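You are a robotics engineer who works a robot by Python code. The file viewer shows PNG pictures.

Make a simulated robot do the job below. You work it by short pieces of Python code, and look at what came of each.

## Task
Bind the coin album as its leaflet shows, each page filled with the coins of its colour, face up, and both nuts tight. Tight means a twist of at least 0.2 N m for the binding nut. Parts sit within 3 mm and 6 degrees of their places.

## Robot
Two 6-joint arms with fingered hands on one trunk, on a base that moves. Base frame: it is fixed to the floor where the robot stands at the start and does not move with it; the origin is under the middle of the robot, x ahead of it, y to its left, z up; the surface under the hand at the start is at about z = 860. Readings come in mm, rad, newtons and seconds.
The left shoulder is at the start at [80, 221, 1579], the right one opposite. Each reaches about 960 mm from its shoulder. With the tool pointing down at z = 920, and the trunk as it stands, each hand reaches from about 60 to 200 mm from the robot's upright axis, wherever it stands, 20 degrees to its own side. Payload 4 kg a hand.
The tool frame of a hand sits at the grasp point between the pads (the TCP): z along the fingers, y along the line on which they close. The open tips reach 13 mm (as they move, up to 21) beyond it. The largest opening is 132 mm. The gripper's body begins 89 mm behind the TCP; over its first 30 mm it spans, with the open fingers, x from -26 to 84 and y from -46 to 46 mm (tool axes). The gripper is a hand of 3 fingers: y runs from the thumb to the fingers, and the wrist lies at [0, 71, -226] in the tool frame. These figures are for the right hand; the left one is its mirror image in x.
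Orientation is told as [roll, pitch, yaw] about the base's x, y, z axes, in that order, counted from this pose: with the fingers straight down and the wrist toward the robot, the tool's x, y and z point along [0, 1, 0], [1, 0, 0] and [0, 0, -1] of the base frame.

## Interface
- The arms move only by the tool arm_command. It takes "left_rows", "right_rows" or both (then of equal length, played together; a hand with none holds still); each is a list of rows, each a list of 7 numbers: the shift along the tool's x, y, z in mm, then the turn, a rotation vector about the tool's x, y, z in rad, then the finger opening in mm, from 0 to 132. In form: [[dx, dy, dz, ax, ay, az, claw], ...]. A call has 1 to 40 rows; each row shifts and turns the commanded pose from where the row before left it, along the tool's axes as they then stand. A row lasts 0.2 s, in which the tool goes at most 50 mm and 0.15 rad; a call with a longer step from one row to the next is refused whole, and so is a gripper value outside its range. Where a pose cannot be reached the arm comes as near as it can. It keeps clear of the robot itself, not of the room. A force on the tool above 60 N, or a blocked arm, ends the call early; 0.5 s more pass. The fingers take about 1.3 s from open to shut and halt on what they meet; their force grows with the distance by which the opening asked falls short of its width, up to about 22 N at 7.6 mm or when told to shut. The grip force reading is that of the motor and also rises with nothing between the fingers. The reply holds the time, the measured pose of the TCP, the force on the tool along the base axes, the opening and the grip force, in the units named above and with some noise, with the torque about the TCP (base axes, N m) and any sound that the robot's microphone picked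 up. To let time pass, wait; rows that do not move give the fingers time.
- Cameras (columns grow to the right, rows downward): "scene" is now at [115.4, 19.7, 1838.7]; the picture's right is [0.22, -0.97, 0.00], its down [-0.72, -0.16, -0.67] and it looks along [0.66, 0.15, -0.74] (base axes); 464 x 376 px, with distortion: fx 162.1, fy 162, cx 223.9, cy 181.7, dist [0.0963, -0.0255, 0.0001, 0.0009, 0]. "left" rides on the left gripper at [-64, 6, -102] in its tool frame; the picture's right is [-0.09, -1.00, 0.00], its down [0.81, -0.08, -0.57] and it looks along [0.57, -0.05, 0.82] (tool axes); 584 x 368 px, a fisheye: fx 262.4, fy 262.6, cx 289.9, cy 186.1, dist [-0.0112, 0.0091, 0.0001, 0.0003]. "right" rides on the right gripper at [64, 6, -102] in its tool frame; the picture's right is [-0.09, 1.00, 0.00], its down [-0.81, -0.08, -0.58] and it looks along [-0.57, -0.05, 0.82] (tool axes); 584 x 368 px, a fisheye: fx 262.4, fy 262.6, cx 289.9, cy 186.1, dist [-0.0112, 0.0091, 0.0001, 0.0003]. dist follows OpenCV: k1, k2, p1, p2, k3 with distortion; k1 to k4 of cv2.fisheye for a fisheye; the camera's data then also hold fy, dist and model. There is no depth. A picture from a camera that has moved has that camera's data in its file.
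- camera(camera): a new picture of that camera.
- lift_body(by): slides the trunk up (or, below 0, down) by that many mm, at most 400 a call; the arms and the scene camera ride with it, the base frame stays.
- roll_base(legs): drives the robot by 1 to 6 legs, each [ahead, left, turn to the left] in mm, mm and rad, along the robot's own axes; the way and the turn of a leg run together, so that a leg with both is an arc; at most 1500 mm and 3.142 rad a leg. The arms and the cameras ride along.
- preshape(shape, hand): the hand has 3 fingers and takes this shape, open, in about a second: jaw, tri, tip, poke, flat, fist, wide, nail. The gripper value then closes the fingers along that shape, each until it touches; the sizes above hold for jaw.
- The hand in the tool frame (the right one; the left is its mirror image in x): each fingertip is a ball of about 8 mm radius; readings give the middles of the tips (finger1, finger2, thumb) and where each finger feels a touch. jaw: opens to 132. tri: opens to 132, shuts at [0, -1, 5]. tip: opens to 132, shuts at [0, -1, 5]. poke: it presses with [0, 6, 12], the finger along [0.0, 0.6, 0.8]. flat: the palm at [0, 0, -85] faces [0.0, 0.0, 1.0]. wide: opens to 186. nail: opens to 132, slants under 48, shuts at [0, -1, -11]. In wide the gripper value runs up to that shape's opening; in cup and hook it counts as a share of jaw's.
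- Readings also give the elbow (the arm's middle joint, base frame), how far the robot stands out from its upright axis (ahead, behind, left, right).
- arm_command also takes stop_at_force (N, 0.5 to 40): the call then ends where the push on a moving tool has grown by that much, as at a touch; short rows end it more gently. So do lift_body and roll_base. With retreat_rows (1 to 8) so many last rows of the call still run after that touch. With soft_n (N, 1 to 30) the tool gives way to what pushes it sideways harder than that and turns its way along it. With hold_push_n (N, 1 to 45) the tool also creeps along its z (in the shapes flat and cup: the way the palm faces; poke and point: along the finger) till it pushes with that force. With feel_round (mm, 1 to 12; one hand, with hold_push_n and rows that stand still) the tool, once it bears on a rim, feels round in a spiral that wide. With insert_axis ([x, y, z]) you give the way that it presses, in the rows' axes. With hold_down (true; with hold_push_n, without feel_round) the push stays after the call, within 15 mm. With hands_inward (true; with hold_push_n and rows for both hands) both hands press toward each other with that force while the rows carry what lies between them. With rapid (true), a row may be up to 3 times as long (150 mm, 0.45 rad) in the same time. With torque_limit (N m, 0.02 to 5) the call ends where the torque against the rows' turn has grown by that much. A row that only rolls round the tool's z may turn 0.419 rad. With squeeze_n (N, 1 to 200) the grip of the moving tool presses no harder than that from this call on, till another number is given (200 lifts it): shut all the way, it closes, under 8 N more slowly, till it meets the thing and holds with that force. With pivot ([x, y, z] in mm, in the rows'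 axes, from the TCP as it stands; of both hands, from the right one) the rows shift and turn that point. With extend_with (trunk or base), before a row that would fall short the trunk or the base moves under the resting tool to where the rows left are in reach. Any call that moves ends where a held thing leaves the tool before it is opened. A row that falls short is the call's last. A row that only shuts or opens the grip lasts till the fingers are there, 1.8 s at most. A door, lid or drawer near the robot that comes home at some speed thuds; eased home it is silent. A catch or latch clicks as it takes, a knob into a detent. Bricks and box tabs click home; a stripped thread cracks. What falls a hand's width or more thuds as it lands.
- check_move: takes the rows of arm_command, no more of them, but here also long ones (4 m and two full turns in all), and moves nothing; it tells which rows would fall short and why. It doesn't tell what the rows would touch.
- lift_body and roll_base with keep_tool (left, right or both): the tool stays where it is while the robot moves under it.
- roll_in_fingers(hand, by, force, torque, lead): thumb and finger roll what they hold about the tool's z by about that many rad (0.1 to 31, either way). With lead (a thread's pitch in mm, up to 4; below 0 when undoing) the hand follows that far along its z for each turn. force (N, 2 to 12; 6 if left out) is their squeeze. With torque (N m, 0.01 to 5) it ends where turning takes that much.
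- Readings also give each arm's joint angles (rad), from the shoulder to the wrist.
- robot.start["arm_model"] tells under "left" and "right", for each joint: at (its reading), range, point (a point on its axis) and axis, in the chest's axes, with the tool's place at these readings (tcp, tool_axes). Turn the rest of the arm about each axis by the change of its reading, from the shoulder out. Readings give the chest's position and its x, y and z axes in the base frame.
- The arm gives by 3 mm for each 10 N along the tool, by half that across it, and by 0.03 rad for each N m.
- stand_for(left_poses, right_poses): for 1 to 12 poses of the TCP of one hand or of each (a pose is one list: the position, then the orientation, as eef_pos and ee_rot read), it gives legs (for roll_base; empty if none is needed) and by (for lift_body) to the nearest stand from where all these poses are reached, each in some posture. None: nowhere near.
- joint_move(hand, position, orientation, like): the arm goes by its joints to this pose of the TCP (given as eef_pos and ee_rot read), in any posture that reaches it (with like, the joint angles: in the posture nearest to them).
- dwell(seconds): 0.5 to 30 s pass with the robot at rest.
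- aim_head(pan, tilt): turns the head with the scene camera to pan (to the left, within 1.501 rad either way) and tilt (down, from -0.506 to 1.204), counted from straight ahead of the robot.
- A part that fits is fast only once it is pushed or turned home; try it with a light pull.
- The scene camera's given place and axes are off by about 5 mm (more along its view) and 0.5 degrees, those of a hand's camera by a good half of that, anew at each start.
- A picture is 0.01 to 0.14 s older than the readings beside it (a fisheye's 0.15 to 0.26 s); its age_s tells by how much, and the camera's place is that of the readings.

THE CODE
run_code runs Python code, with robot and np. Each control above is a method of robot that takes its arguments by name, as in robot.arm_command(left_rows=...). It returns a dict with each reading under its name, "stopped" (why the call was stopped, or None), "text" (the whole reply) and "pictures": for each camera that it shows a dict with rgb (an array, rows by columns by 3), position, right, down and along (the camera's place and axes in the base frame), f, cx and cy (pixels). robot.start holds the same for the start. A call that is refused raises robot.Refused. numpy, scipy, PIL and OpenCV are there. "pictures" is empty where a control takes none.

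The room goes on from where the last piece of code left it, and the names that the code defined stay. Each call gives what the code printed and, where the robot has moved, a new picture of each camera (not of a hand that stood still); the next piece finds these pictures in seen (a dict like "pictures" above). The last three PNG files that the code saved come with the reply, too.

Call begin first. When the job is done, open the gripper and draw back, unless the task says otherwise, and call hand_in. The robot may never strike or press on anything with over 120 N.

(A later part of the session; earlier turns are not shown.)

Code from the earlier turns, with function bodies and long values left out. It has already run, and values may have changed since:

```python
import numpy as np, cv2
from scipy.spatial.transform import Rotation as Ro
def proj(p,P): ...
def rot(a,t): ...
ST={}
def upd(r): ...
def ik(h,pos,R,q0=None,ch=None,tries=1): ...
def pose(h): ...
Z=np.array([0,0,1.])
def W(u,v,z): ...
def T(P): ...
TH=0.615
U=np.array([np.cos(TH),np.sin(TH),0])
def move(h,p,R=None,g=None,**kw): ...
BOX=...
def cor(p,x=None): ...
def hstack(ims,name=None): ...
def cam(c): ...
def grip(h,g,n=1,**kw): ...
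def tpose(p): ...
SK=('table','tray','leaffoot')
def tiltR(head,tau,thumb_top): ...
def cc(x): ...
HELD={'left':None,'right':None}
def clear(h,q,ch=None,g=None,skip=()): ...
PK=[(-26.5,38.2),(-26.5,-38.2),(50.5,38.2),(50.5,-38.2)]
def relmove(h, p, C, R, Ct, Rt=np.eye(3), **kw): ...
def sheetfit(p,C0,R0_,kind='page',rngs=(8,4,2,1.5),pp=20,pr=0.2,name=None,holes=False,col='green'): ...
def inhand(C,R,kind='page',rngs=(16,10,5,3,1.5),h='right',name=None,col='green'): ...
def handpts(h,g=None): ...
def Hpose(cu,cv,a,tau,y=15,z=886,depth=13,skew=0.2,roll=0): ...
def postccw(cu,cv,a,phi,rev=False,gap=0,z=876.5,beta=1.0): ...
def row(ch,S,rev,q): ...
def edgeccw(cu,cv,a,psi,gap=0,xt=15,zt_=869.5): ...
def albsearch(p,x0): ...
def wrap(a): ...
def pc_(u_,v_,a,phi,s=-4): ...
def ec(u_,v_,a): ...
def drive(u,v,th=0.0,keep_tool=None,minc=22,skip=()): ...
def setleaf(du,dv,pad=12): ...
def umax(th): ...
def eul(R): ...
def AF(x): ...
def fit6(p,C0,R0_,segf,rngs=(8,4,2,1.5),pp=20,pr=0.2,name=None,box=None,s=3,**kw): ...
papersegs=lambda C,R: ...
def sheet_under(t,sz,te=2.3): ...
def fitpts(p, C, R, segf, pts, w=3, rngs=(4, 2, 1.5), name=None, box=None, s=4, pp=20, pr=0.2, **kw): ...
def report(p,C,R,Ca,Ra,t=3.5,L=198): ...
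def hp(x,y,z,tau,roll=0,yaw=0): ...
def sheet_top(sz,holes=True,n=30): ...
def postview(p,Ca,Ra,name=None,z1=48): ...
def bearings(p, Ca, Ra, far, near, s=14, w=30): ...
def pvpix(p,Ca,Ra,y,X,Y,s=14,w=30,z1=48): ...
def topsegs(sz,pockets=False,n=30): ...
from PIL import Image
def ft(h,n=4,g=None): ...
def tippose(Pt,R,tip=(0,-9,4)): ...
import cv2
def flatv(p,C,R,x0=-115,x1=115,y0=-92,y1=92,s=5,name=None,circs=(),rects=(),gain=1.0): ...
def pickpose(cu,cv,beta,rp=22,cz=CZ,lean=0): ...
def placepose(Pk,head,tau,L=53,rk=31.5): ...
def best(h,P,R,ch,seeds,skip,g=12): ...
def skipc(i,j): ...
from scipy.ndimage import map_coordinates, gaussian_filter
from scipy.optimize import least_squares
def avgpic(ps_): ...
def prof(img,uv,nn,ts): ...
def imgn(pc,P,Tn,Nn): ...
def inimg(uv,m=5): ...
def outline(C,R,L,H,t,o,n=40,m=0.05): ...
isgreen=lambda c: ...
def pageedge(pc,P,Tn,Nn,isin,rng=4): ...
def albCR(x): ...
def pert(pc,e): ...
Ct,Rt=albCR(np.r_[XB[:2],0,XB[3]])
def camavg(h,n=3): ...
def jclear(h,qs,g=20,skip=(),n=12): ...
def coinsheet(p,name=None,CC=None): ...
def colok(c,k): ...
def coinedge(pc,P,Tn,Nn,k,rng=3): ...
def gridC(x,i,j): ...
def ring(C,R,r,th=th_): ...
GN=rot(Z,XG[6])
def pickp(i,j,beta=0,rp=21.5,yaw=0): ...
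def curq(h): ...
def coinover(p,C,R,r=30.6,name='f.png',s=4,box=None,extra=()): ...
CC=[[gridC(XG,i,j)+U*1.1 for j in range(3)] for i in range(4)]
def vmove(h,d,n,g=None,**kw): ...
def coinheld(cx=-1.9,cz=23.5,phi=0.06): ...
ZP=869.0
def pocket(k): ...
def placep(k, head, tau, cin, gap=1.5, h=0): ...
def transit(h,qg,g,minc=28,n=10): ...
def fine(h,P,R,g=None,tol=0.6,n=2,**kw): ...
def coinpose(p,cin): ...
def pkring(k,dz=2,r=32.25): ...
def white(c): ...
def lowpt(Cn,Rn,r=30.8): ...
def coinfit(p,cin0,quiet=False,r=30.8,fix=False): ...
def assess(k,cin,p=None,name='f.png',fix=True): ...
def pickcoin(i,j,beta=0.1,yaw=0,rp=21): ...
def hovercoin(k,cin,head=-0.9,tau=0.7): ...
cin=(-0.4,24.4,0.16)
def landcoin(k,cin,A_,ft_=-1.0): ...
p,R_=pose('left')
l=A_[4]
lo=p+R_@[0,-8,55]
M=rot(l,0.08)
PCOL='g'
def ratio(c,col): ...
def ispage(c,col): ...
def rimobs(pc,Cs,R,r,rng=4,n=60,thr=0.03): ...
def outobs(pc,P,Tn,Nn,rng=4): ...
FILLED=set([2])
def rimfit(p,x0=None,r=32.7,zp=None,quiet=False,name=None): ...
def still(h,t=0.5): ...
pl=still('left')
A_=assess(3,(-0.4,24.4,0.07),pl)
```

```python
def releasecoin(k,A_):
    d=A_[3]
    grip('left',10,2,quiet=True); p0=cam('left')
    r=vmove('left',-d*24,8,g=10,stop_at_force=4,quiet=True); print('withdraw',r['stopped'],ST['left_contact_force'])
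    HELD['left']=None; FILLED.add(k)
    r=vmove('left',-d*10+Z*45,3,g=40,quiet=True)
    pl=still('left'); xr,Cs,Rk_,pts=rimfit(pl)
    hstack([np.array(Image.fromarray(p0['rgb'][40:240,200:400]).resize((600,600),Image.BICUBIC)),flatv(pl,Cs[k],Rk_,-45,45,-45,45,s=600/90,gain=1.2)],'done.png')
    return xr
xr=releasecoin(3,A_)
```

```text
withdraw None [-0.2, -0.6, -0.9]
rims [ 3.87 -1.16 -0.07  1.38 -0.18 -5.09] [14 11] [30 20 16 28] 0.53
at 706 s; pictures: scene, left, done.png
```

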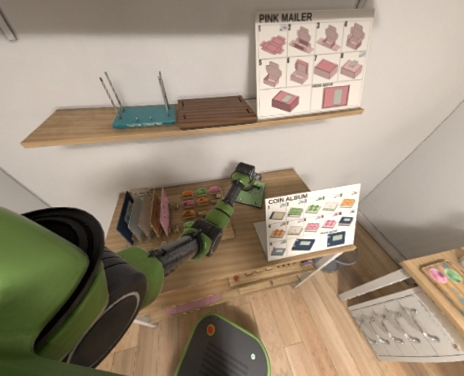

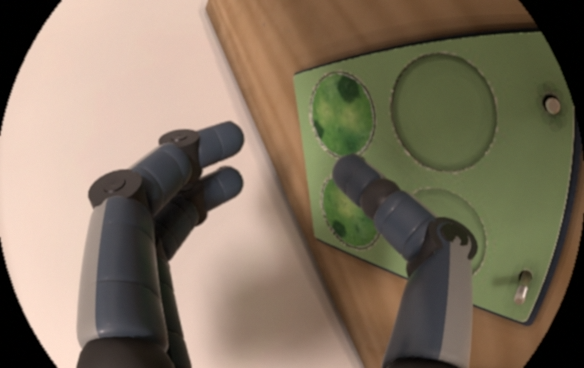

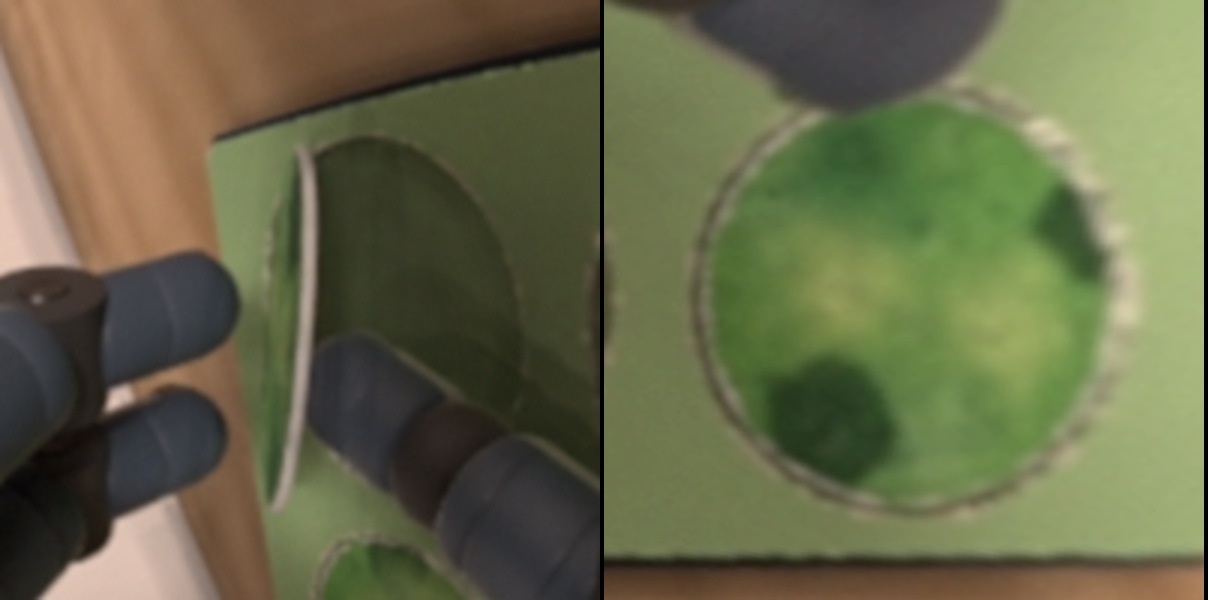

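```python
def updalb(xr,f=0.85):
    global Ct,Rt
    Ct=Ct+Rt@[xr[0]*f,xr[1]*f,0]; Rt=rot(Z,xr[3]*1e-3*f*0.5)@Rt; print('album',T(Ct),round(np.arctan2(Rt[1,0],Rt[0,0])-TH+np.pi/2,3))
updalb(xr)
def assess(k,cin,p=None,name='f.png',fix=True):
    p=still('left') if p is None else p
    xc,Cn,Rn=coinfit(p,cin,fix=fix,quiet=True); xr,Cs,Rk_,pts=rimfit(p,quiet=True); lo,d,tilt=lowpt(Cn,Rn); l=np.cross(Z,d)
    rel=lo-d*30.8-Cs[k]; print('fwd %.1f left %.1f h %.1f tilt %.2f phi %.3f'%(rel@d,rel@l,lo[2]-Cs[k][2]+2,tilt,xc[2]),xr[:4],len(pts),ST.get('left_mean force'))
    if name:
        a=coinover(p,Cn,Rn,30.8,None,3,extra=[ring(Cs[k],Rk_,32.7,np.linspace(0,2*np.pi,48,endpoint=False))[0]])
        b=flatv(p,Cs[k],Rk_,-45,45,-45,45,s=600/90,circs=[(0,0,32.7)],gain=1.2)
        hstack([a,b],name)
    return rel@d,rel@l,lo[2]-Cs[k][2]+2,d,l,xc
def landcoin(k,cin,A_,ft_=-1.3):
    phi0=A_[5][2]
    for it in range(6):
        f,l_,h,d,l,xc=A_
        touched=xc[2]<phi0-0.015 or h<0.3
        if touched and abs(f-ft_)<0.8 and abs(l_)<0.9: break
        dz=0 if touched else (-(h-2.5) if h>4.5 else -max(h,1.2))
        r=vmove('left',d*(ft_-f)-l*l_+Z*dz,max(2,int(abs(dz)/2)),g=0,stop_at_force=3,quiet=True)
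        if r['stopped']: print('STOP',r['stopped'])
        A_=assess(k,(cin[0],cin[1],xc[2]),name='land.png')
    return A_
def pickcoin(i,j,beta=0.1,yaw=0,rp=21):
    P,Rk=pickp(i,j,beta,rp=rp,yaw=yaw)
    e,qh,m=ik('left',P+Z*55,Rk,np.array([0,0.3,0,2,0,-1.6,-2.7])); assert e<0.5 and m>0.01,(e,m)
    e2,qp,m2=ik('left',P,Rk,qh); c=clear('left',qp,None,16,skipc(i,j)); print('pick',i,j,round(m,2),round(m2,2),c); assert e2<0.5 and c[0]>12
    transit('left',qh,18)
    move('left',P+Z*22,Rk,g=18,quiet=True); fine('left',P+Z*22,Rk,18,n=1)
    r=move('left',P+Z*1.5,Rk,step=5,stop_at_force=3,quiet=True); assert not r['stopped'],r['stopped']
    for it in range(2):
        p0=still('left'); tp,tR=tpose(p0); cc_=tR.T@(CC[i][j]+U*1.7-tp)
        x0,Cn,Rn=coinfit(p0,(cc_[0],cc_[2],0.0)); print('before closing',cc_)
        dy=x0[3]+0.7
        if it==1 or (abs(dy)<0.8 and abs(x0[0])<2.5 and abs(x0[1]-25)<2.5): break
        vmove('left',tR@[x0[0]*0.8,dy*1.3,(x0[1]-25)*0.8],1,g=18,quiet=True)
    grip('left',0,1,squeeze_n=15,quiet=True); grip('left',0,1)
    assert all(t is not None for t in ST['left_touch'])
    r=vmove('left',Z*30,6,g=0,stop_at_force=6,quiet=True); assert not r['stopped'],r['stopped']
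    vmove('left',Z*50,3,g=0,quiet=True)
    for k in (f'c{i}{j}',f'c{i}{j}t'): BOX.pop(k,None)
    p1=cam('left'); x,Cn1,Rn1=coinfit(p1,(x0[0],x0[1],0.08),fix=True)
    hstack([coinover(p0,Cn,Rn,30.8,None,3),coinover(p1,Cn1,Rn1,30.8,None,3)],'pick.png')
    HELD['left']=coinheld(*x[:3]); return tuple(x[:3])
def hovercoin(k,cin,head=-0.9,tauh=0.65):
    tau=tauh+cin[2]
    P,Rr=placep(k,head,tau,cin,h=45)
    e,qh,m=ik('left',P,Rr,np.array([0,0.7,0,0.9,0,-1.4,-0.3])); assert e<0.5,(e,m)
    P,Rr=placep(k,head,tau,cin,h=8); e,q2,m2=ik('left',P,Rr,qh); c=clear('left',q2,None,10,SK); print('place',round(m,2),round(m2,2),c); assert e<0.5 and c[0]>15
    transit('left',qh,0)
    move('left',P,Rr,g=0,step=12,quiet=True)
    return assess(k,cin,name='hover.png')
cin=pickcoin(3,1)
A_=hovercoin(1,cin)
A_=landcoin(1,cin,A_)
```

```text
album [ 786.12 -534.52  864.8 ] 1.069
pick 3 1 0.17 0.19 (25.7, 'c21t', 4)
transit (37.2, 'c31t', 1) 3
t=712.4 left T=[ 810.8 -226.4  983.3] rpy=[0.095, -0.002, -3.132] F=[-0.1 -0.7 -0.9] w=18.8 gf=0.0 
coin [-4.96 23.07] 0.045 2.23 ends 75.25 207.25 res [ 2.75 -4.62]
before closing [-0.34 -2.25 27.91]
coin [ 5.76 34.69] 0.058 0.39 ends 94.25 197.5 res [-2.91  5.4 ]
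before closing [ 2.69 -5.06 30.53]
t=718.3 left T=[ 809.2 -223.2  931.7] rpy=[0.098, 0.002, -3.124] F=[ 4.1 -0.5 -0.3] w=3.2 gf=14.7  left_touch=[[-10.8, -2.4, 2.6], [12.4, -2.7, 3.3], [-0.4, -5.2, 2.6]]
coin [ 5.75 34.69] 0.112 -3.45 ends 89.0 205.75 res [ 7.73 -0.95]
place 0.32 0.42 (59.6, 'leaf13', 30)
transit (17.3, 'shelf', 13) 3
Traceback (most recent call last):
  File "code171", line 55, in <module>
    A_=hovercoin(1,cin)
  File "code171", line 51, in hovercoin
    transit('left',qh,0)
    ~~~~~~~^^^^^^^^^^^^^
  File "code161", line 10, in transit
    assert best_[0][0]>=18,'no clear path'
           ^^^^^^^^^^^^^^^
AssertionError: no clear path
at 721 s; pictures: scene, left, pick.png
```

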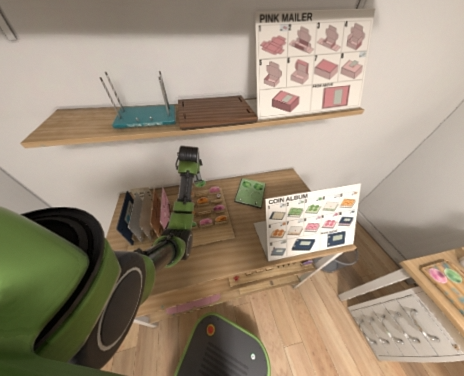

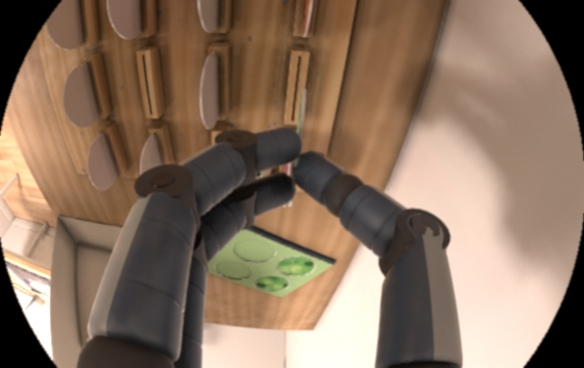

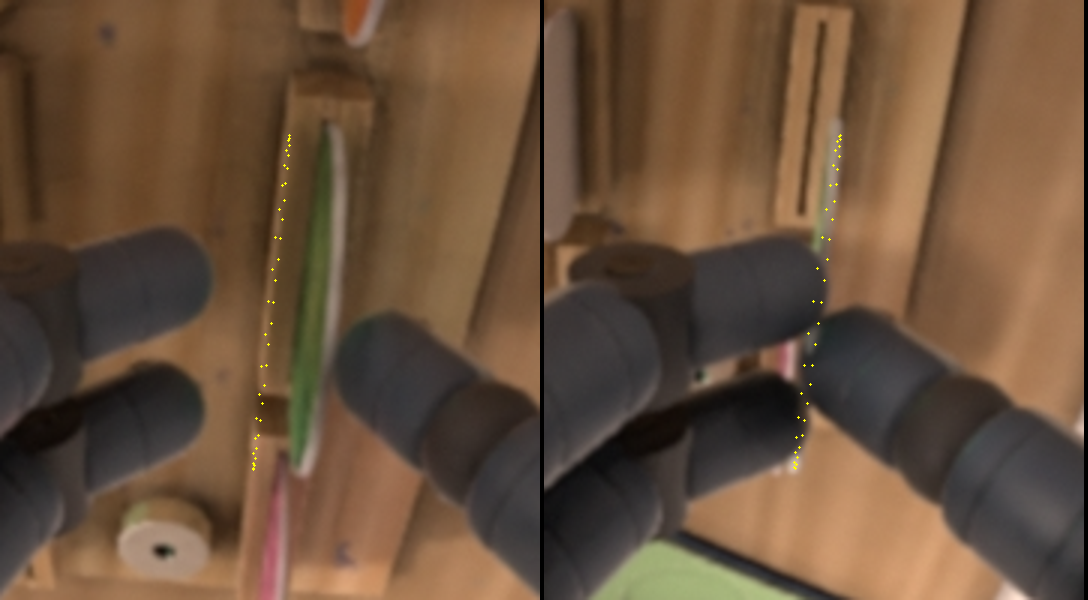

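```python
pl=still('left')
print(ST['left_touch'],ST['left_fingertips'],ST['left_width'],ST['left_gripper_force'],T(pose('left')[0]))
im=np.array(Image.fromarray(pl['rgb'][70:230,230:350]).resize((720,960),Image.BICUBIC)); 
Image.fromarray(np.clip((im/255.)**0.6*255,0,255).astype(np.uint8)).save('f.png')
```

```text
[[-11.1, -2.9, 2.8], [12.1, -2.1, 2.4], [0.5, -3.7, 3.5]] [[-12.1, 2.1, 3.3], [11.7, 3.8, 3.5], [0.2, -10.7, 3.6]] 2.7 15.0 [ 809.59 -223.32 1011.4 ]
at 722 s; pictures: scene, f.png
```

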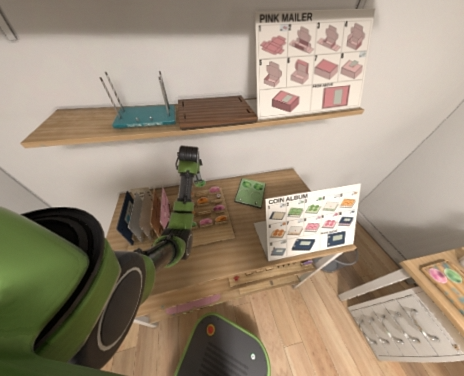

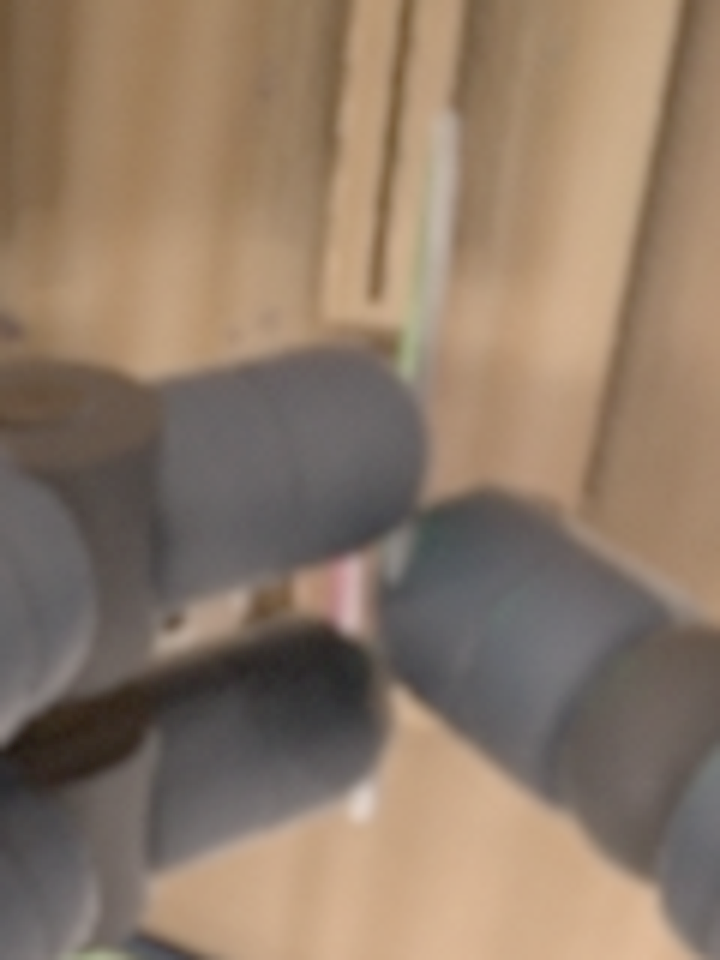

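```python
def coinfit(p,cin0,quiet=False,r=30.8,fix=False,y0=None,sy=0.6):
    pc=cor(p); tp,tR=tpose(p); th=np.linspace(0,2*np.pi,240,endpoint=False)
    if y0 is None: y0=CY
    def pts(x):
        M=rot([1,0,0],x[2]); return proj(pc,tp+(np.array([0,x[3],4])+np.c_[x[0]+r*np.cos(th),0*th,x[1]-4+r*np.sin(th)]@M.T)@tR.T)
    x=np.r_[cin0[:3],y0]; uv=pts(x); a=uv[uv[:,1].argmin()]; b=uv[uv[:,1].argmax()]
    img=gaussian_filter(p['rgb'].astype(float),(0.5,0.5,0)); w=img.min(-1)-0.4*img.max(-1)
    ys=np.arange(int(a[1])-16,int(b[1])+17); xs0=a[0]+(ys-a[1])*(b[0]-a[0])/(b[1]-a[1])
    ts=np.arange(-16,16.01,0.25); pr=map_coordinates(w,[ys[:,None]+0*ts,xs0[:,None]+ts],order=1)
    rd=pr[:,14:-14]-0.5*(pr[:,:-28]+pr[:,28:]); j=rd.argmax(1); xs=xs0+ts[j+14]; st=rd.max(1)
    mid=(ys>a[1]+4)&(ys<b[1]-6)&(st>4)
    rs=np.random.RandomState(0); idx=np.where(mid)[0]; bestn=-1
    for _ in range(200):
        s=rs.choice(idx,3,replace=False)
        if np.min(np.diff(np.sort(ys[s])))<12: continue
        c_=np.polyfit(ys[s],xs[s],2)
        if abs(c_[0])>0.0025: continue
        n_=np.minimum(st,15)[mid&(np.abs(np.polyval(c_,ys)-xs)<0.7)].sum()
        if n_>bestn: bestn,cf=n_,c_
    for _ in range(2):
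        m2=mid&(np.abs(np.polyval(cf,ys)-xs)<0.8); cf=np.polyfit(ys[m2],xs[m2],2)
    yy=np.arange(ys[0],ys[-1],0.25); xx=np.polyval(cf,yy)
    L=lambda o:map_coordinates(w,[yy,xx+o],order=1); s=L(0)-0.5*(L(-4)+L(4)); ds=np.gradient(gaussian_filter(s,2))
    mt=np.abs(yy-a[1])<9; mb=np.abs(yy-b[1])<9
    yt=yy[mt][ds[mt].argmax()]; yb=yy[mb][ds[mb].argmin()]
    near=np.argsort(np.linalg.norm(np.c_[x[0]+r*np.cos(th),x[1]+r*np.sin(th)]-[-60,-95],axis=1))[:96]
    near=near[(uv[near,1]>ys[m2].min()-4)&(uv[near,1]<ys[m2].max()+4)]
    sp=0.001 if fix else 1.2
    def res(x):
        uv=pts(x); A=uv[uv[:,1].argmin()]; B=uv[uv[:,1].argmax()]
        return np.r_[(A[1]-yt)/.8,(B[1]-yb)/1.2,(uv[near,0]-np.polyval(cf,uv[near,1]))/2,(x[0]-cin0[0])/sp,(x[1]-cin0[1])/sp,(x[3]-y0)/sy]
    s_=least_squares(res,x,diff_step=1e-3,x_scale=[1,1,.01,1]); x=s_.x
    if not quiet: print('coin',x[:2],round(x[2],3),round(x[3],2),'ends',yt,yb,'res',s_.fun[:2],m2.sum())
    M=rot([1,0,0],x[2]); return x,tp+tR@(np.array([0,x[3],4])+M@[x[0],0,x[1]-4]),tR@M@np.c_[[1,0,0],[0,0,-1],[0,1,0]]
def gety():
    f=np.array(ST['left_fingertips']); return ((f[0,1]+f[1,1])/2+f[2,1])/2-0.4
CY=gety(); print(CY)
x,Cn,Rn=coinfit(pl,(1,27,0.05)); coinover(pl,Cn,Rn,30.8,'pick.png')
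cin=tuple(x[:3]); HELD['left']=coinheld(*cin)
def placep(k,head,tau,cin,gap=1.5,h=0):
    cx,cz,phi=cin; R=tiltR(head,tau-phi,False); d=W(np.cos(head),np.sin(head),0)
    low=np.array([0,CY,4])+rot([1,0,0],phi)@[cx,-1,cz-4+30.8]
    return pocket(k)+d*(31.8-gap-1.2)+Z*h-R@low,R
vmove('left',-U*80,4,g=0,quiet=True)
A_=hovercoin(1,cin)
```

```text
-4.2749999999999995
coin [ 0.88 27.91] 0.077 -4.12 ends 88.0 204.75 res [-0.41  0.71] 47
place 0.34 0.44 (62.5, 'leaf13', 29)
transit (24.6, 'c21t', 46) 1
t=727.5 left T=[ 735.6 -545.1  954.7] rpy=[0.004, -0.924, -0.905] F=[0.  0.  0.2] w=2.6 gf=14.4  left_touch=[[-12.4, -3.2, 3.9], [12.5, -1.8, 2.5], [0.4, -3.8, 3.2]]
fwd -2.6 left -1.4 h 8.6 tilt 0.76 phi 0.098 [ 0.55 -1.31 -0.16 -0.34] 3 [0.29, 0.01, -0.3]
at 729 s; pictures: scene, left, pick.png, hover.png
```

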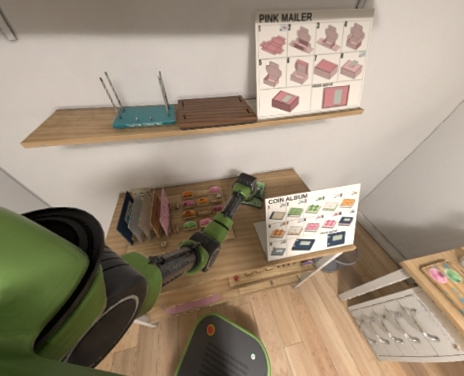

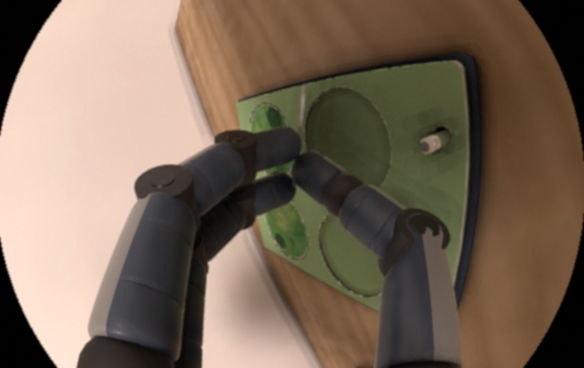

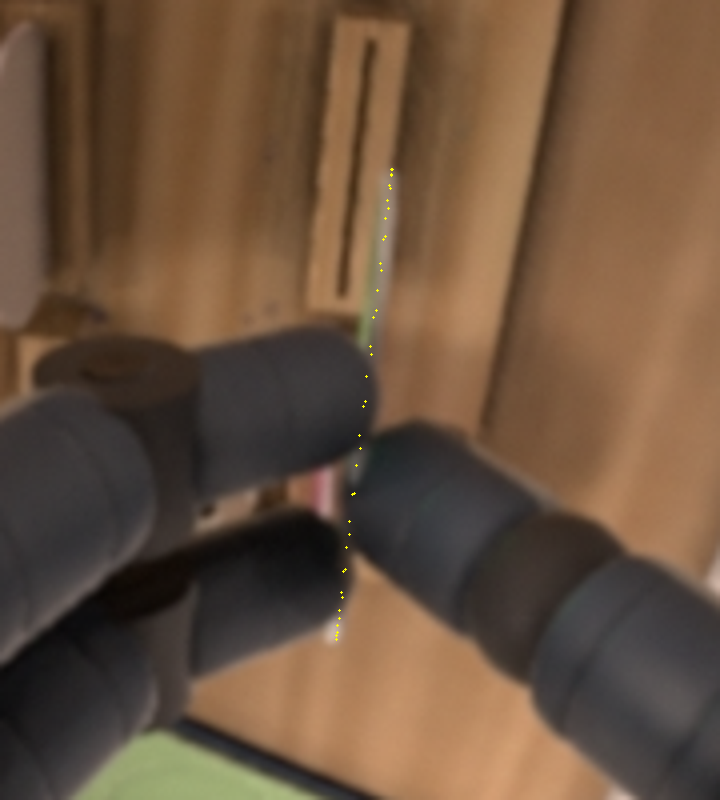

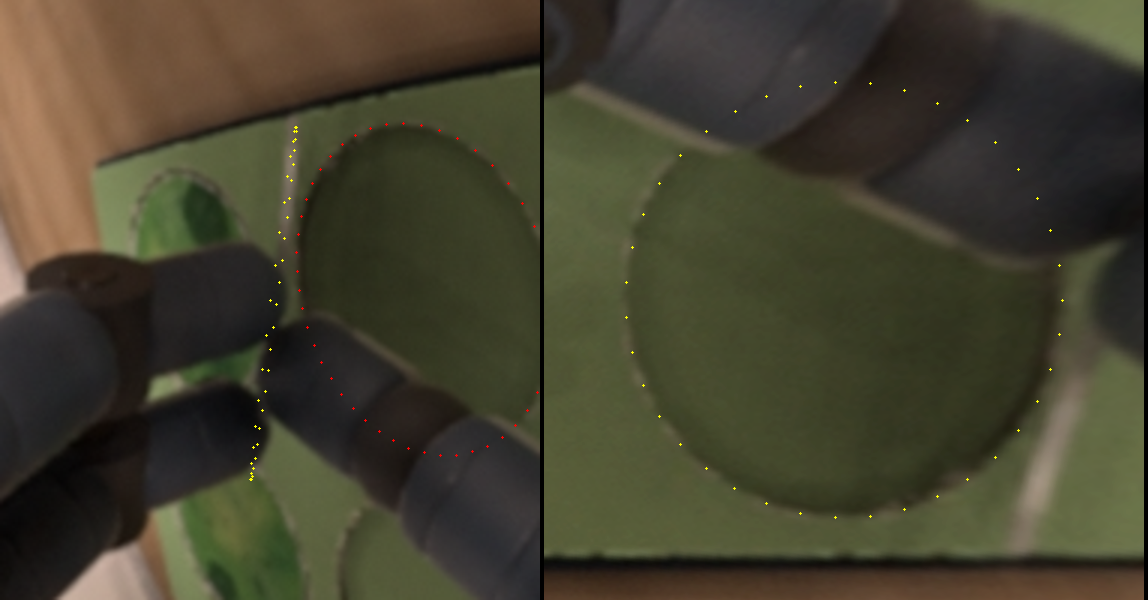

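```python
pl=avgpic([cam('left') for _ in range(4)])
im=np.array(Image.fromarray(pl['rgb'][70:230,230:350]).resize((720,960),Image.BICUBIC)); 
Image.fromarray(np.clip((im/255.)**0.6*330,0,255).astype(np.uint8)).save('f.png')
print(ST['left_touch'],ST['left_fingertips'])
ps=cam('scene')
```

```text
[[-11.9, -2.8, 3.1], [12.0, -1.5, 2.8], [-0.3, -4.3, 3.7]] [[-12.4, 2.8, 4.4], [11.7, 3.8, 3.5], [0.1, -10.9, 2.9]]
at 729 s; pictures: f.png
```

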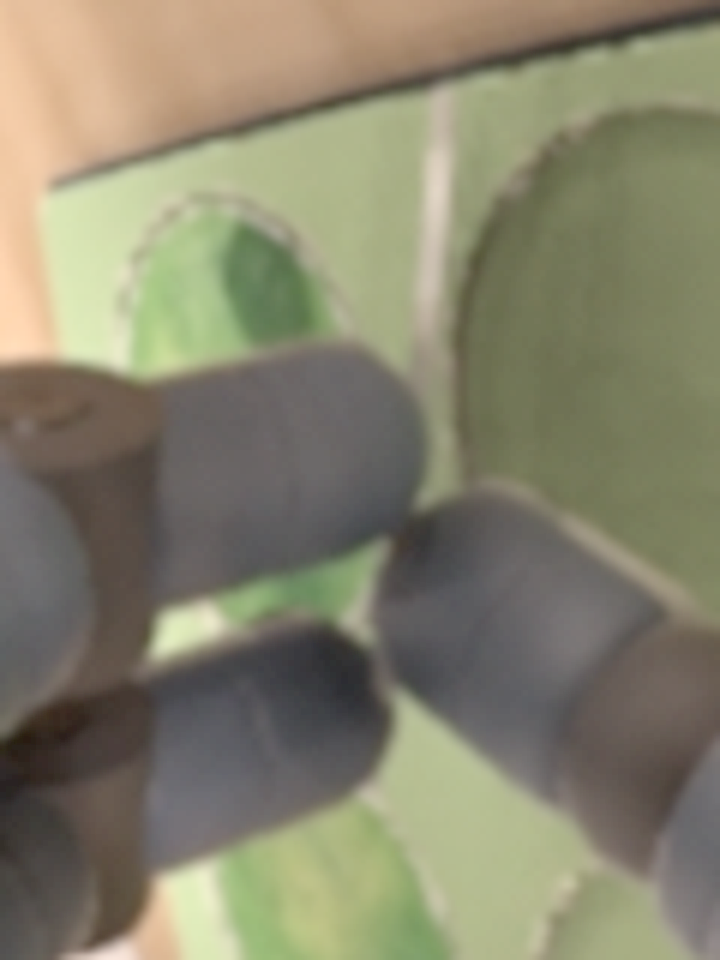

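```python
cin=(0,31.3,0.09)
A_=assess(1,cin,pl,name='hover.png')
A_=landcoin(1,cin,A_); print(ST['left_touch'])
```

```text
fwd 0.3 left -2.1 h 6.3 tilt 0.75 phi 0.097 [ 0.11 -1.3  -0.09 -0.34] 3 [0.29, 0.01, -0.3]
fwd -0.6 left -1.5 h 6.3 tilt 0.65 phi -0.009 [ 2.6  -1.32 -0.92  0.6 ] 0 [-0.13, 0.01, 0.05]
fwd 1.2 left 0.4 h 5.0 tilt 0.65 phi -0.007 [ 0.04  0.37 -0.48  0.62] 4 [0.0, 0.22, -0.06]
fwd -1.5 left -1.2 h 5.8 tilt 0.65 phi -0.007 [ 1.05 -0.8  -1.88  0.8 ] 5 [-0.13, 0.11, -0.28]
fwd -2.2 left 0.2 h 5.9 tilt 0.65 phi -0.006 [ 1.16  0.21 -1.49  3.31] 2 [-0.21, -0.03, 0.11]
fwd -2.1 left 0.1 h 5.8 tilt 0.65 phi -0.005 [ 1.07  0.26 -1.53  2.93] 2 [0.38, 0.06, 0.08]
fwd -0.9 left 0.0 h 6.0 tilt 0.65 phi -0.008 [ 1.41  0.32 -0.24 -0.33] 2 [0.02, -0.1, 0.36]
[[-11.2, -2.5, 2.6], [10.9, -2.9, 3.2], [-0.3, -3.8, 3.0]]
at 737 s; pictures: scene, left, hover.png, land.png
```

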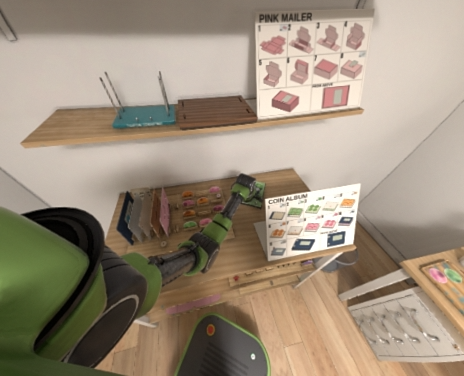

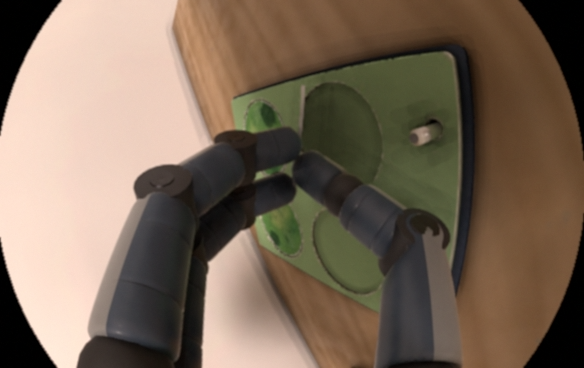

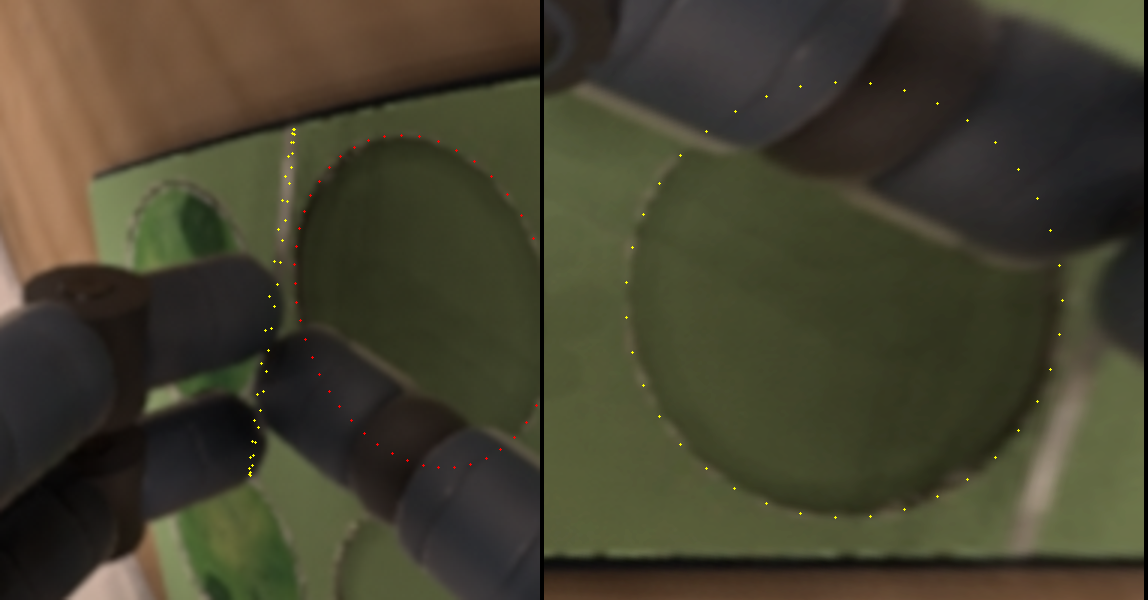

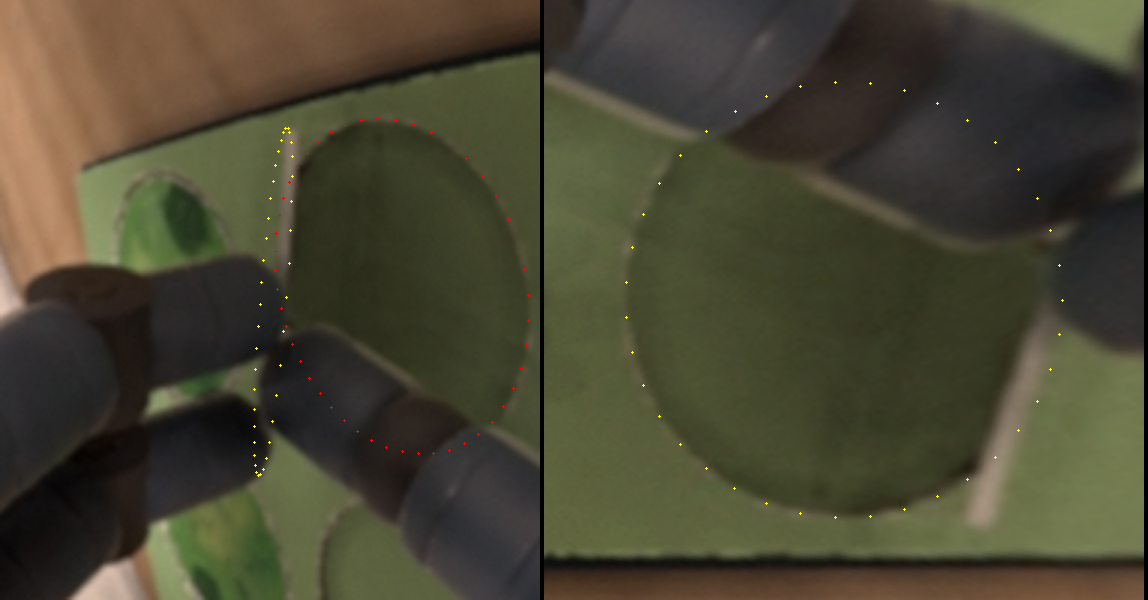

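```python
def assess(k,cin,p=None,name='f.png',fix=True):
    p=still('left') if p is None else p
    xc,Cn,Rn=coinfit(p,cin,fix=fix,quiet=True,sy=0.03); xr,Cs,Rk_,pts=rimfit(p,quiet=True); lo,d,tilt=lowpt(Cn,Rn); l=np.cross(Z,d)
    rel=lo-d*30.8-Cs[k]; print('fwd %.1f left %.1f h %.1f tilt %.2f phi %.3f'%(rel@d,rel@l,lo[2]-Cs[k][2]+2,tilt,xc[2]),xr[:4],len(pts),ST.get('left_mean force'))
    if name:
        a=coinover(p,Cn,Rn,30.8,None,3,extra=[ring(Cs[k],Rk_,32.7,np.linspace(0,2*np.pi,48,endpoint=False))[0]])
        b=flatv(p,Cs[k],Rk_,-45,45,-45,45,s=600/90,circs=[(0,0,32.7)],gain=1.2)
        hstack([a,b],name)
    return rel@d,rel@l,lo[2]-Cs[k][2]+2,d,l,xc
A_=assess(1,cin,cam('left'),name='hover.png')
```

```text
fwd -1.9 left -0.1 h 4.8 tilt 0.69 phi 0.030 [ 1.55  0.38 -0.2  -0.35] 4 [0.02, -0.1, 0.36]
at 737 s; pictures: hover.png
```

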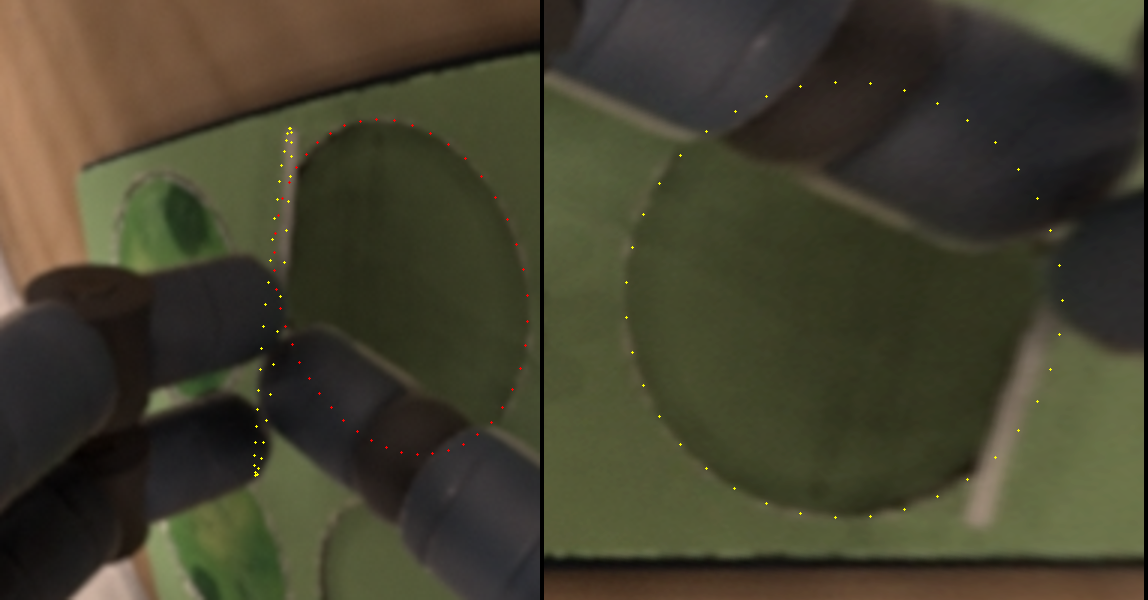

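```python
def crop(p,box=(250,65,370,165),s=5,g=0.65):
    im=np.array(Image.fromarray(p['rgb'][box[1]:box[3],box[0]:box[2]]).resize(((box[2]-box[0])*s,(box[3]-box[1])*s),Image.BICUBIC))
    return np.clip((im/255.)**g*310,0,255).astype(np.uint8)
ims=[crop(cam('left'))]
for it in range(2):
    vmove('left',-Z*1.6,1,g=0,quiet=True); pl=still('left'); assess(1,cin,pl,name=None); ims.append(crop(pl)); print(T(pose('left')[0]),ST['left_touch'])
hstack(ims,'f.png');
```

```text
fwd -1.6 left 0.2 h 2.8 tilt 0.68 phi 0.029 [-0.02 -0.58 -0.99  1.65] 3 [0.39, 0.17, -0.27]
[ 735.8  -543.39  912.  ] [[-11.4, -2.7, 3.0], [10.9, -3.4, 2.1], [-0.6, -4.2, 3.3]]
fwd -1.6 left 0.9 h 1.8 tilt 0.69 phi 0.030 [-0.1   0.4  -1.27  1.43] 2 [0.14, 0.07, -0.1]
[ 736.93 -542.84  910.9 ] [[-12.2, -3.3, 3.4], [11.1, -2.6, 3.2], [0.2, -3.7, 2.7]]
at 739 s; pictures: scene, left, f.png
```

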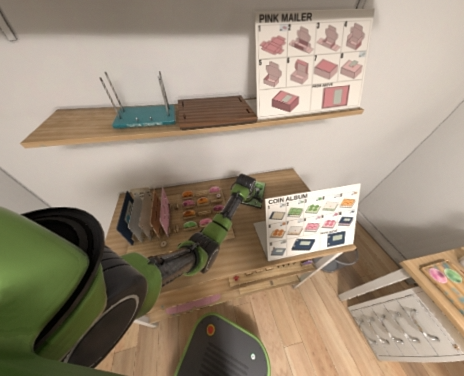

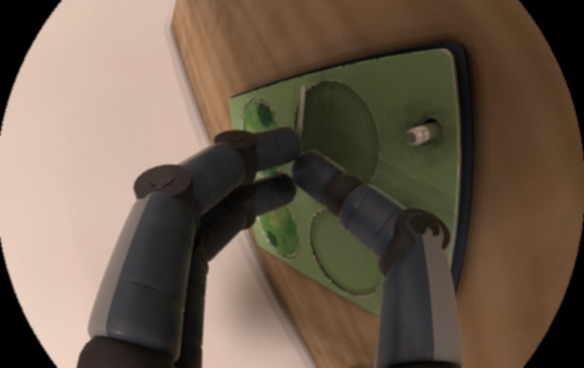

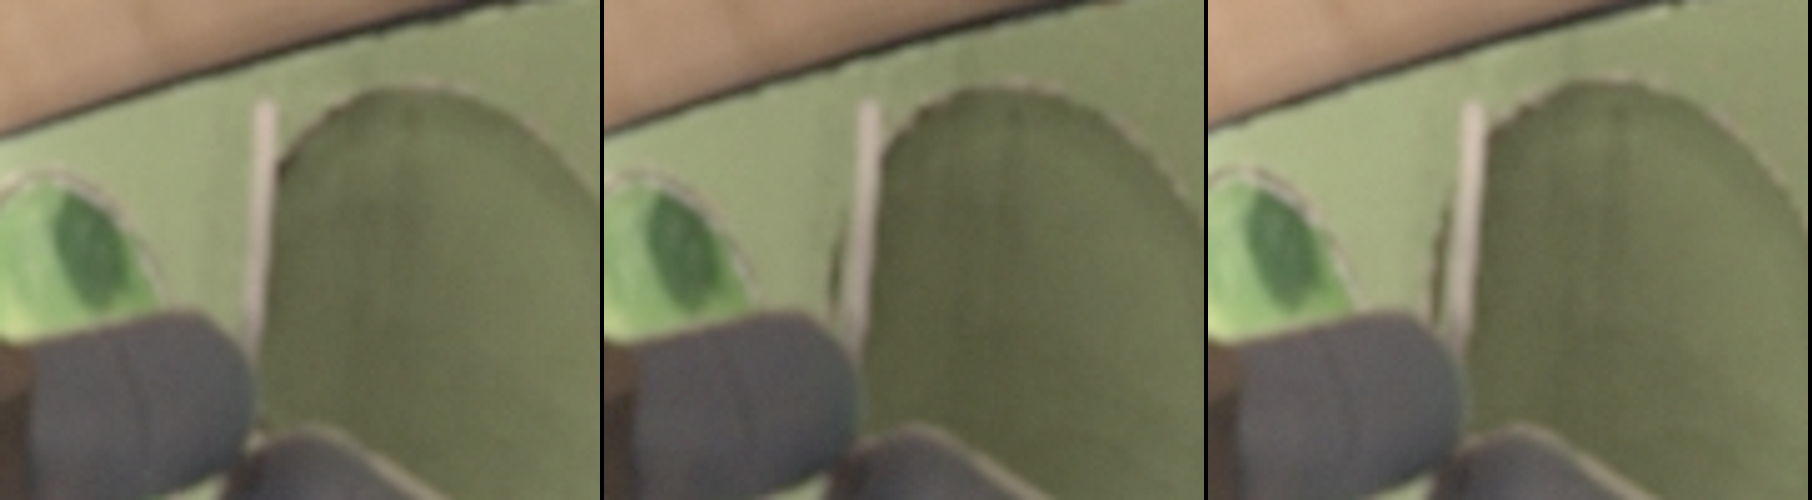

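```python
ims=[crop(pl)]
for it in range(2):
    vmove('left',-Z*1.3+A_[3]*0.4-A_[4]*0.3,1,g=0,quiet=True); pl=still('left'); A_=assess(1,cin,pl,name=None); ims.append(crop(pl)); print(T(pose('left')[0]),ST['left_touch'])
    if A_[5][2]<0.012: break
hstack(ims,'f.png');
```

```text
fwd 0.4 left 0.1 h 2.6 tilt 0.63 phi -0.027 [-0.26 -0.31 -1.54  0.96] 3 [-0.7, 0.04, 0.44]
[ 736.58 -542.47  909.7 ] [[-12.0, -1.7, 3.1], [10.5, -3.9, 3.2], [0.4, -3.6, 2.7]]
at 740 s; pictures: scene, f.png
```

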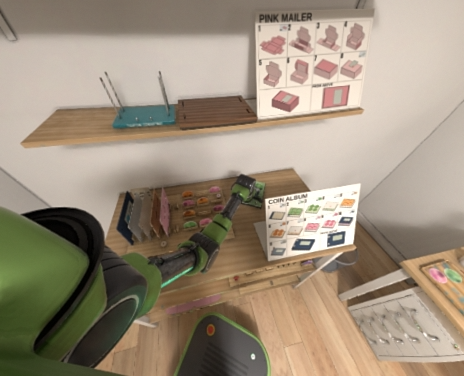

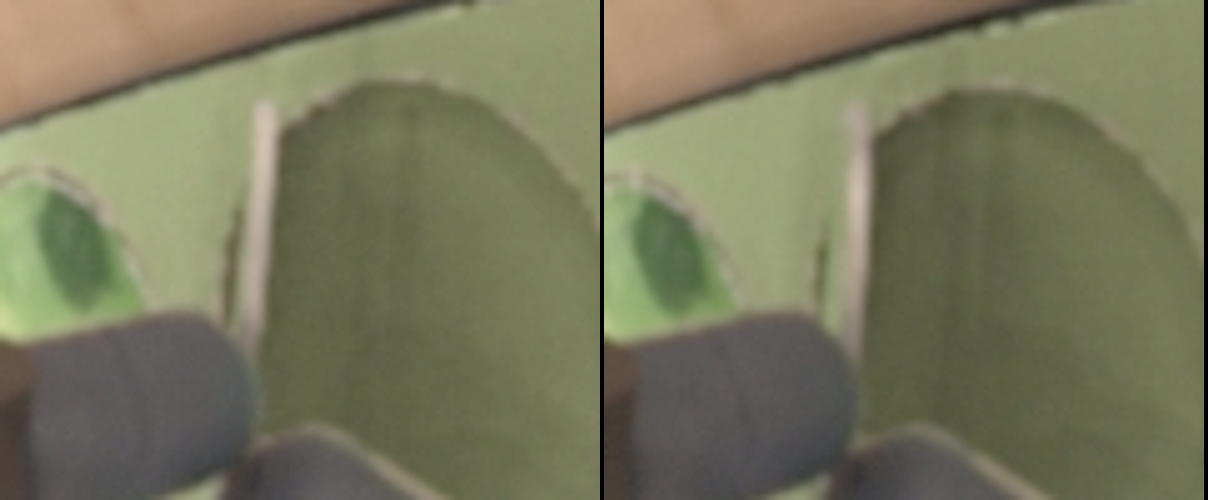

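```python
xr=releasecoin(1,A_); updalb(xr)
```

```text
withdraw None [0.1, 0.7, -0.4]
rims [ 1.72  0.15 -1.    2.79 -1.87 -2.42] [5] [29  0 15 29] 0.27
album [ 787.46 -535.11  864.8 ] 1.07
at 745 s; pictures: scene, left, done.png
```

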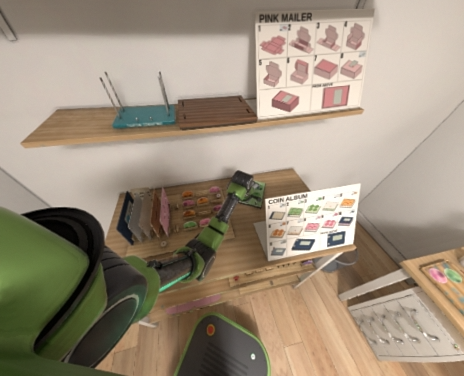

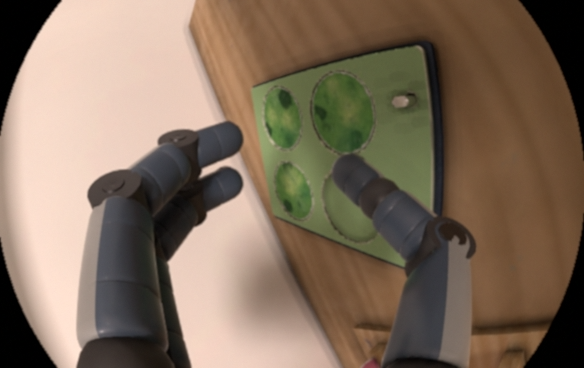

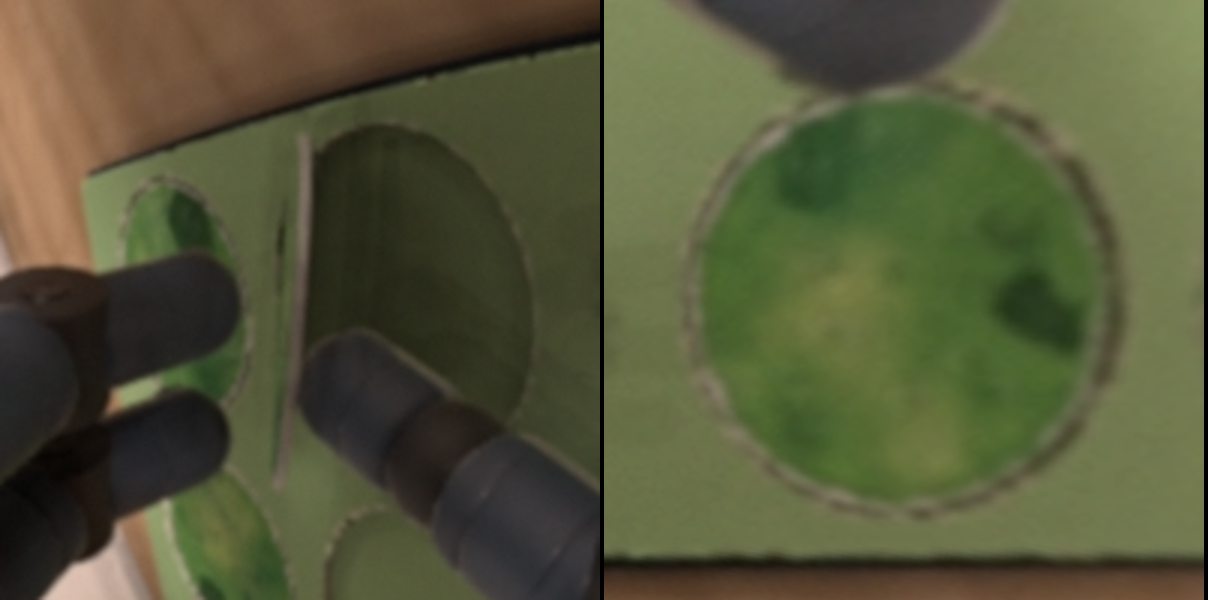

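```python
CM=[[CC[i][j]+U*[1.8,2.3,2.8,3.5][i] for j in range(3)] for i in range(4)]
def pickp(i,j,beta=0,rp=21.5,yaw=0):
    z=GN@W(0,-np.sin(beta),-np.cos(beta)); y=-GN@U
    R=rot(Z,yaw)@np.c_[np.cross(y,z),y,z]
    return CM[i][j]-z*rp-R@[0,-0.9,4],R
print(BOX['rack'])
for i in range(4):
  for beta in (-0.15,-0.05,0.03):
    s=''
    for yaw in (0,0.05,-0.05):
        P,Rk=pickp(i,0,beta,rp=20,yaw=yaw)
        e,qh,m=ik('left',P+Z*55,Rk,np.array([0,0.3,0,2,0,-1.6,-2.7])); e2,qp,m2=ik('left',P,Rk,qh); c=clear('left',qp,None,16,skipc(i,0))
        s+=f' | yaw {yaw}: {e:.1f} {m:.2f} {m2:.2f} {c}'
    print(i,beta,s)
```

```text
([580, -48, 860], [795, 135, 1035])
0 -0.15  | yaw 0: 0.0 0.08 0.15 (22.8, 'c10t', 5) | yaw 0.05: 0.0 0.12 0.19 (22.7, 'c10t', 5) | yaw -0.05: 0.0 0.04 0.10 (22.9, 'c10t', 5)
0 -0.05  | yaw 0: 0.0 0.10 0.15 (23.0, 'c10t', 5) | yaw 0.05: 0.0 0.14 0.19 (23.0, 'c10t', 5) | yaw -0.05: 0.0 0.05 0.10 (23.0, 'c10t', 5)
0 0.03  | yaw 0: 0.0 0.11 0.14 (15.5, 'rack', 9) | yaw 0.05: 0.0 0.15 0.19 (15.9, 'rack', 9) | yaw -0.05: 0.0 0.06 0.09 (15.2, 'rack', 9)
1 -0.15  | yaw 0: 0.0 0.04 0.10 (22.3, 'c20t', 5) | yaw 0.05: 0.0 0.08 0.14 (22.2, 'c20t', 5) | yaw -0.05: 0.4 0.00 0.05 (22.5, 'c20t', 5)
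1 -0.05  | yaw 0: 0.0 0.06 0.10 (22.5, 'c20t', 5) | yaw 0.05: 0.0 0.10 0.15 (22.5, 'c20t', 5) | yaw -0.05: 0.0 0.01 0.05 (22.6, 'c20t', 5)
1 0.03  | yaw 0: 0.0 0.07 0.09 (14.7, 'rack', 9) | yaw 0.05: 0.0 0.12 0.14 (15.2, 'rack', 9) | yaw -0.05: 0.0 0.03 0.04 (14.4, 'rack', 9)
2 -0.15  | yaw 0: 0.0 0.02 0.07 (21.8, 'c30t', 5) | yaw 0.05: 0.0 0.06 0.12 (21.7, 'c30t', 5) | yaw -0.05: 4.9 0.00 0.02 (22.0, 'c30t', 5)
2 -0.05  | yaw 0: 0.0 0.04 0.07 (22.0, 'c30t', 5) | yaw 0.05: 0.0 0.08 0.12 (22.0, 'c30t', 5) | yaw -0.05: 2.0 0.00 0.01 (22.1, 'c30t', 5)
2 0.03  | yaw 0: 0.0 0.05 0.07 (13.9, 'rack', 9) | yaw 0.05: 0.0 0.09 0.12 (14.4, 'rack', 9) | yaw -0.05: 0.0 0.00 0.01 (13.6, 'rack', 9)
3 -0.15  | yaw 0: 0.0 0.01 0.05 (27.0, 'c20t', 3) | yaw 0.05: 0.0 0.06 0.11 (27.4, 'c20t', 4) | yaw -0.05: 6.6 0.00 0.00 (26.3, 'c20t', 3)
3 -0.05  | yaw 0: 0.0 0.02 0.05 (25.7, 'rack', 9) | yaw 0.05: 0.0 0.07 0.10 (25.5, 'rack', 9) | yaw -0.05: 4.6 0.00 0.00 (26.4, 'rack', 9)
3 0.03  | yaw 0: 0.0 0.03 0.05 (15.1, 'rack', 9) | yaw 0.05: 0.0 0.08 0.10 (14.6, 'rack', 9) | yaw -0.05: 2.9 0.00 0.00 (16.2, 'rack', 9)
at 745 s; pictures: none, as the robot has not moved
```

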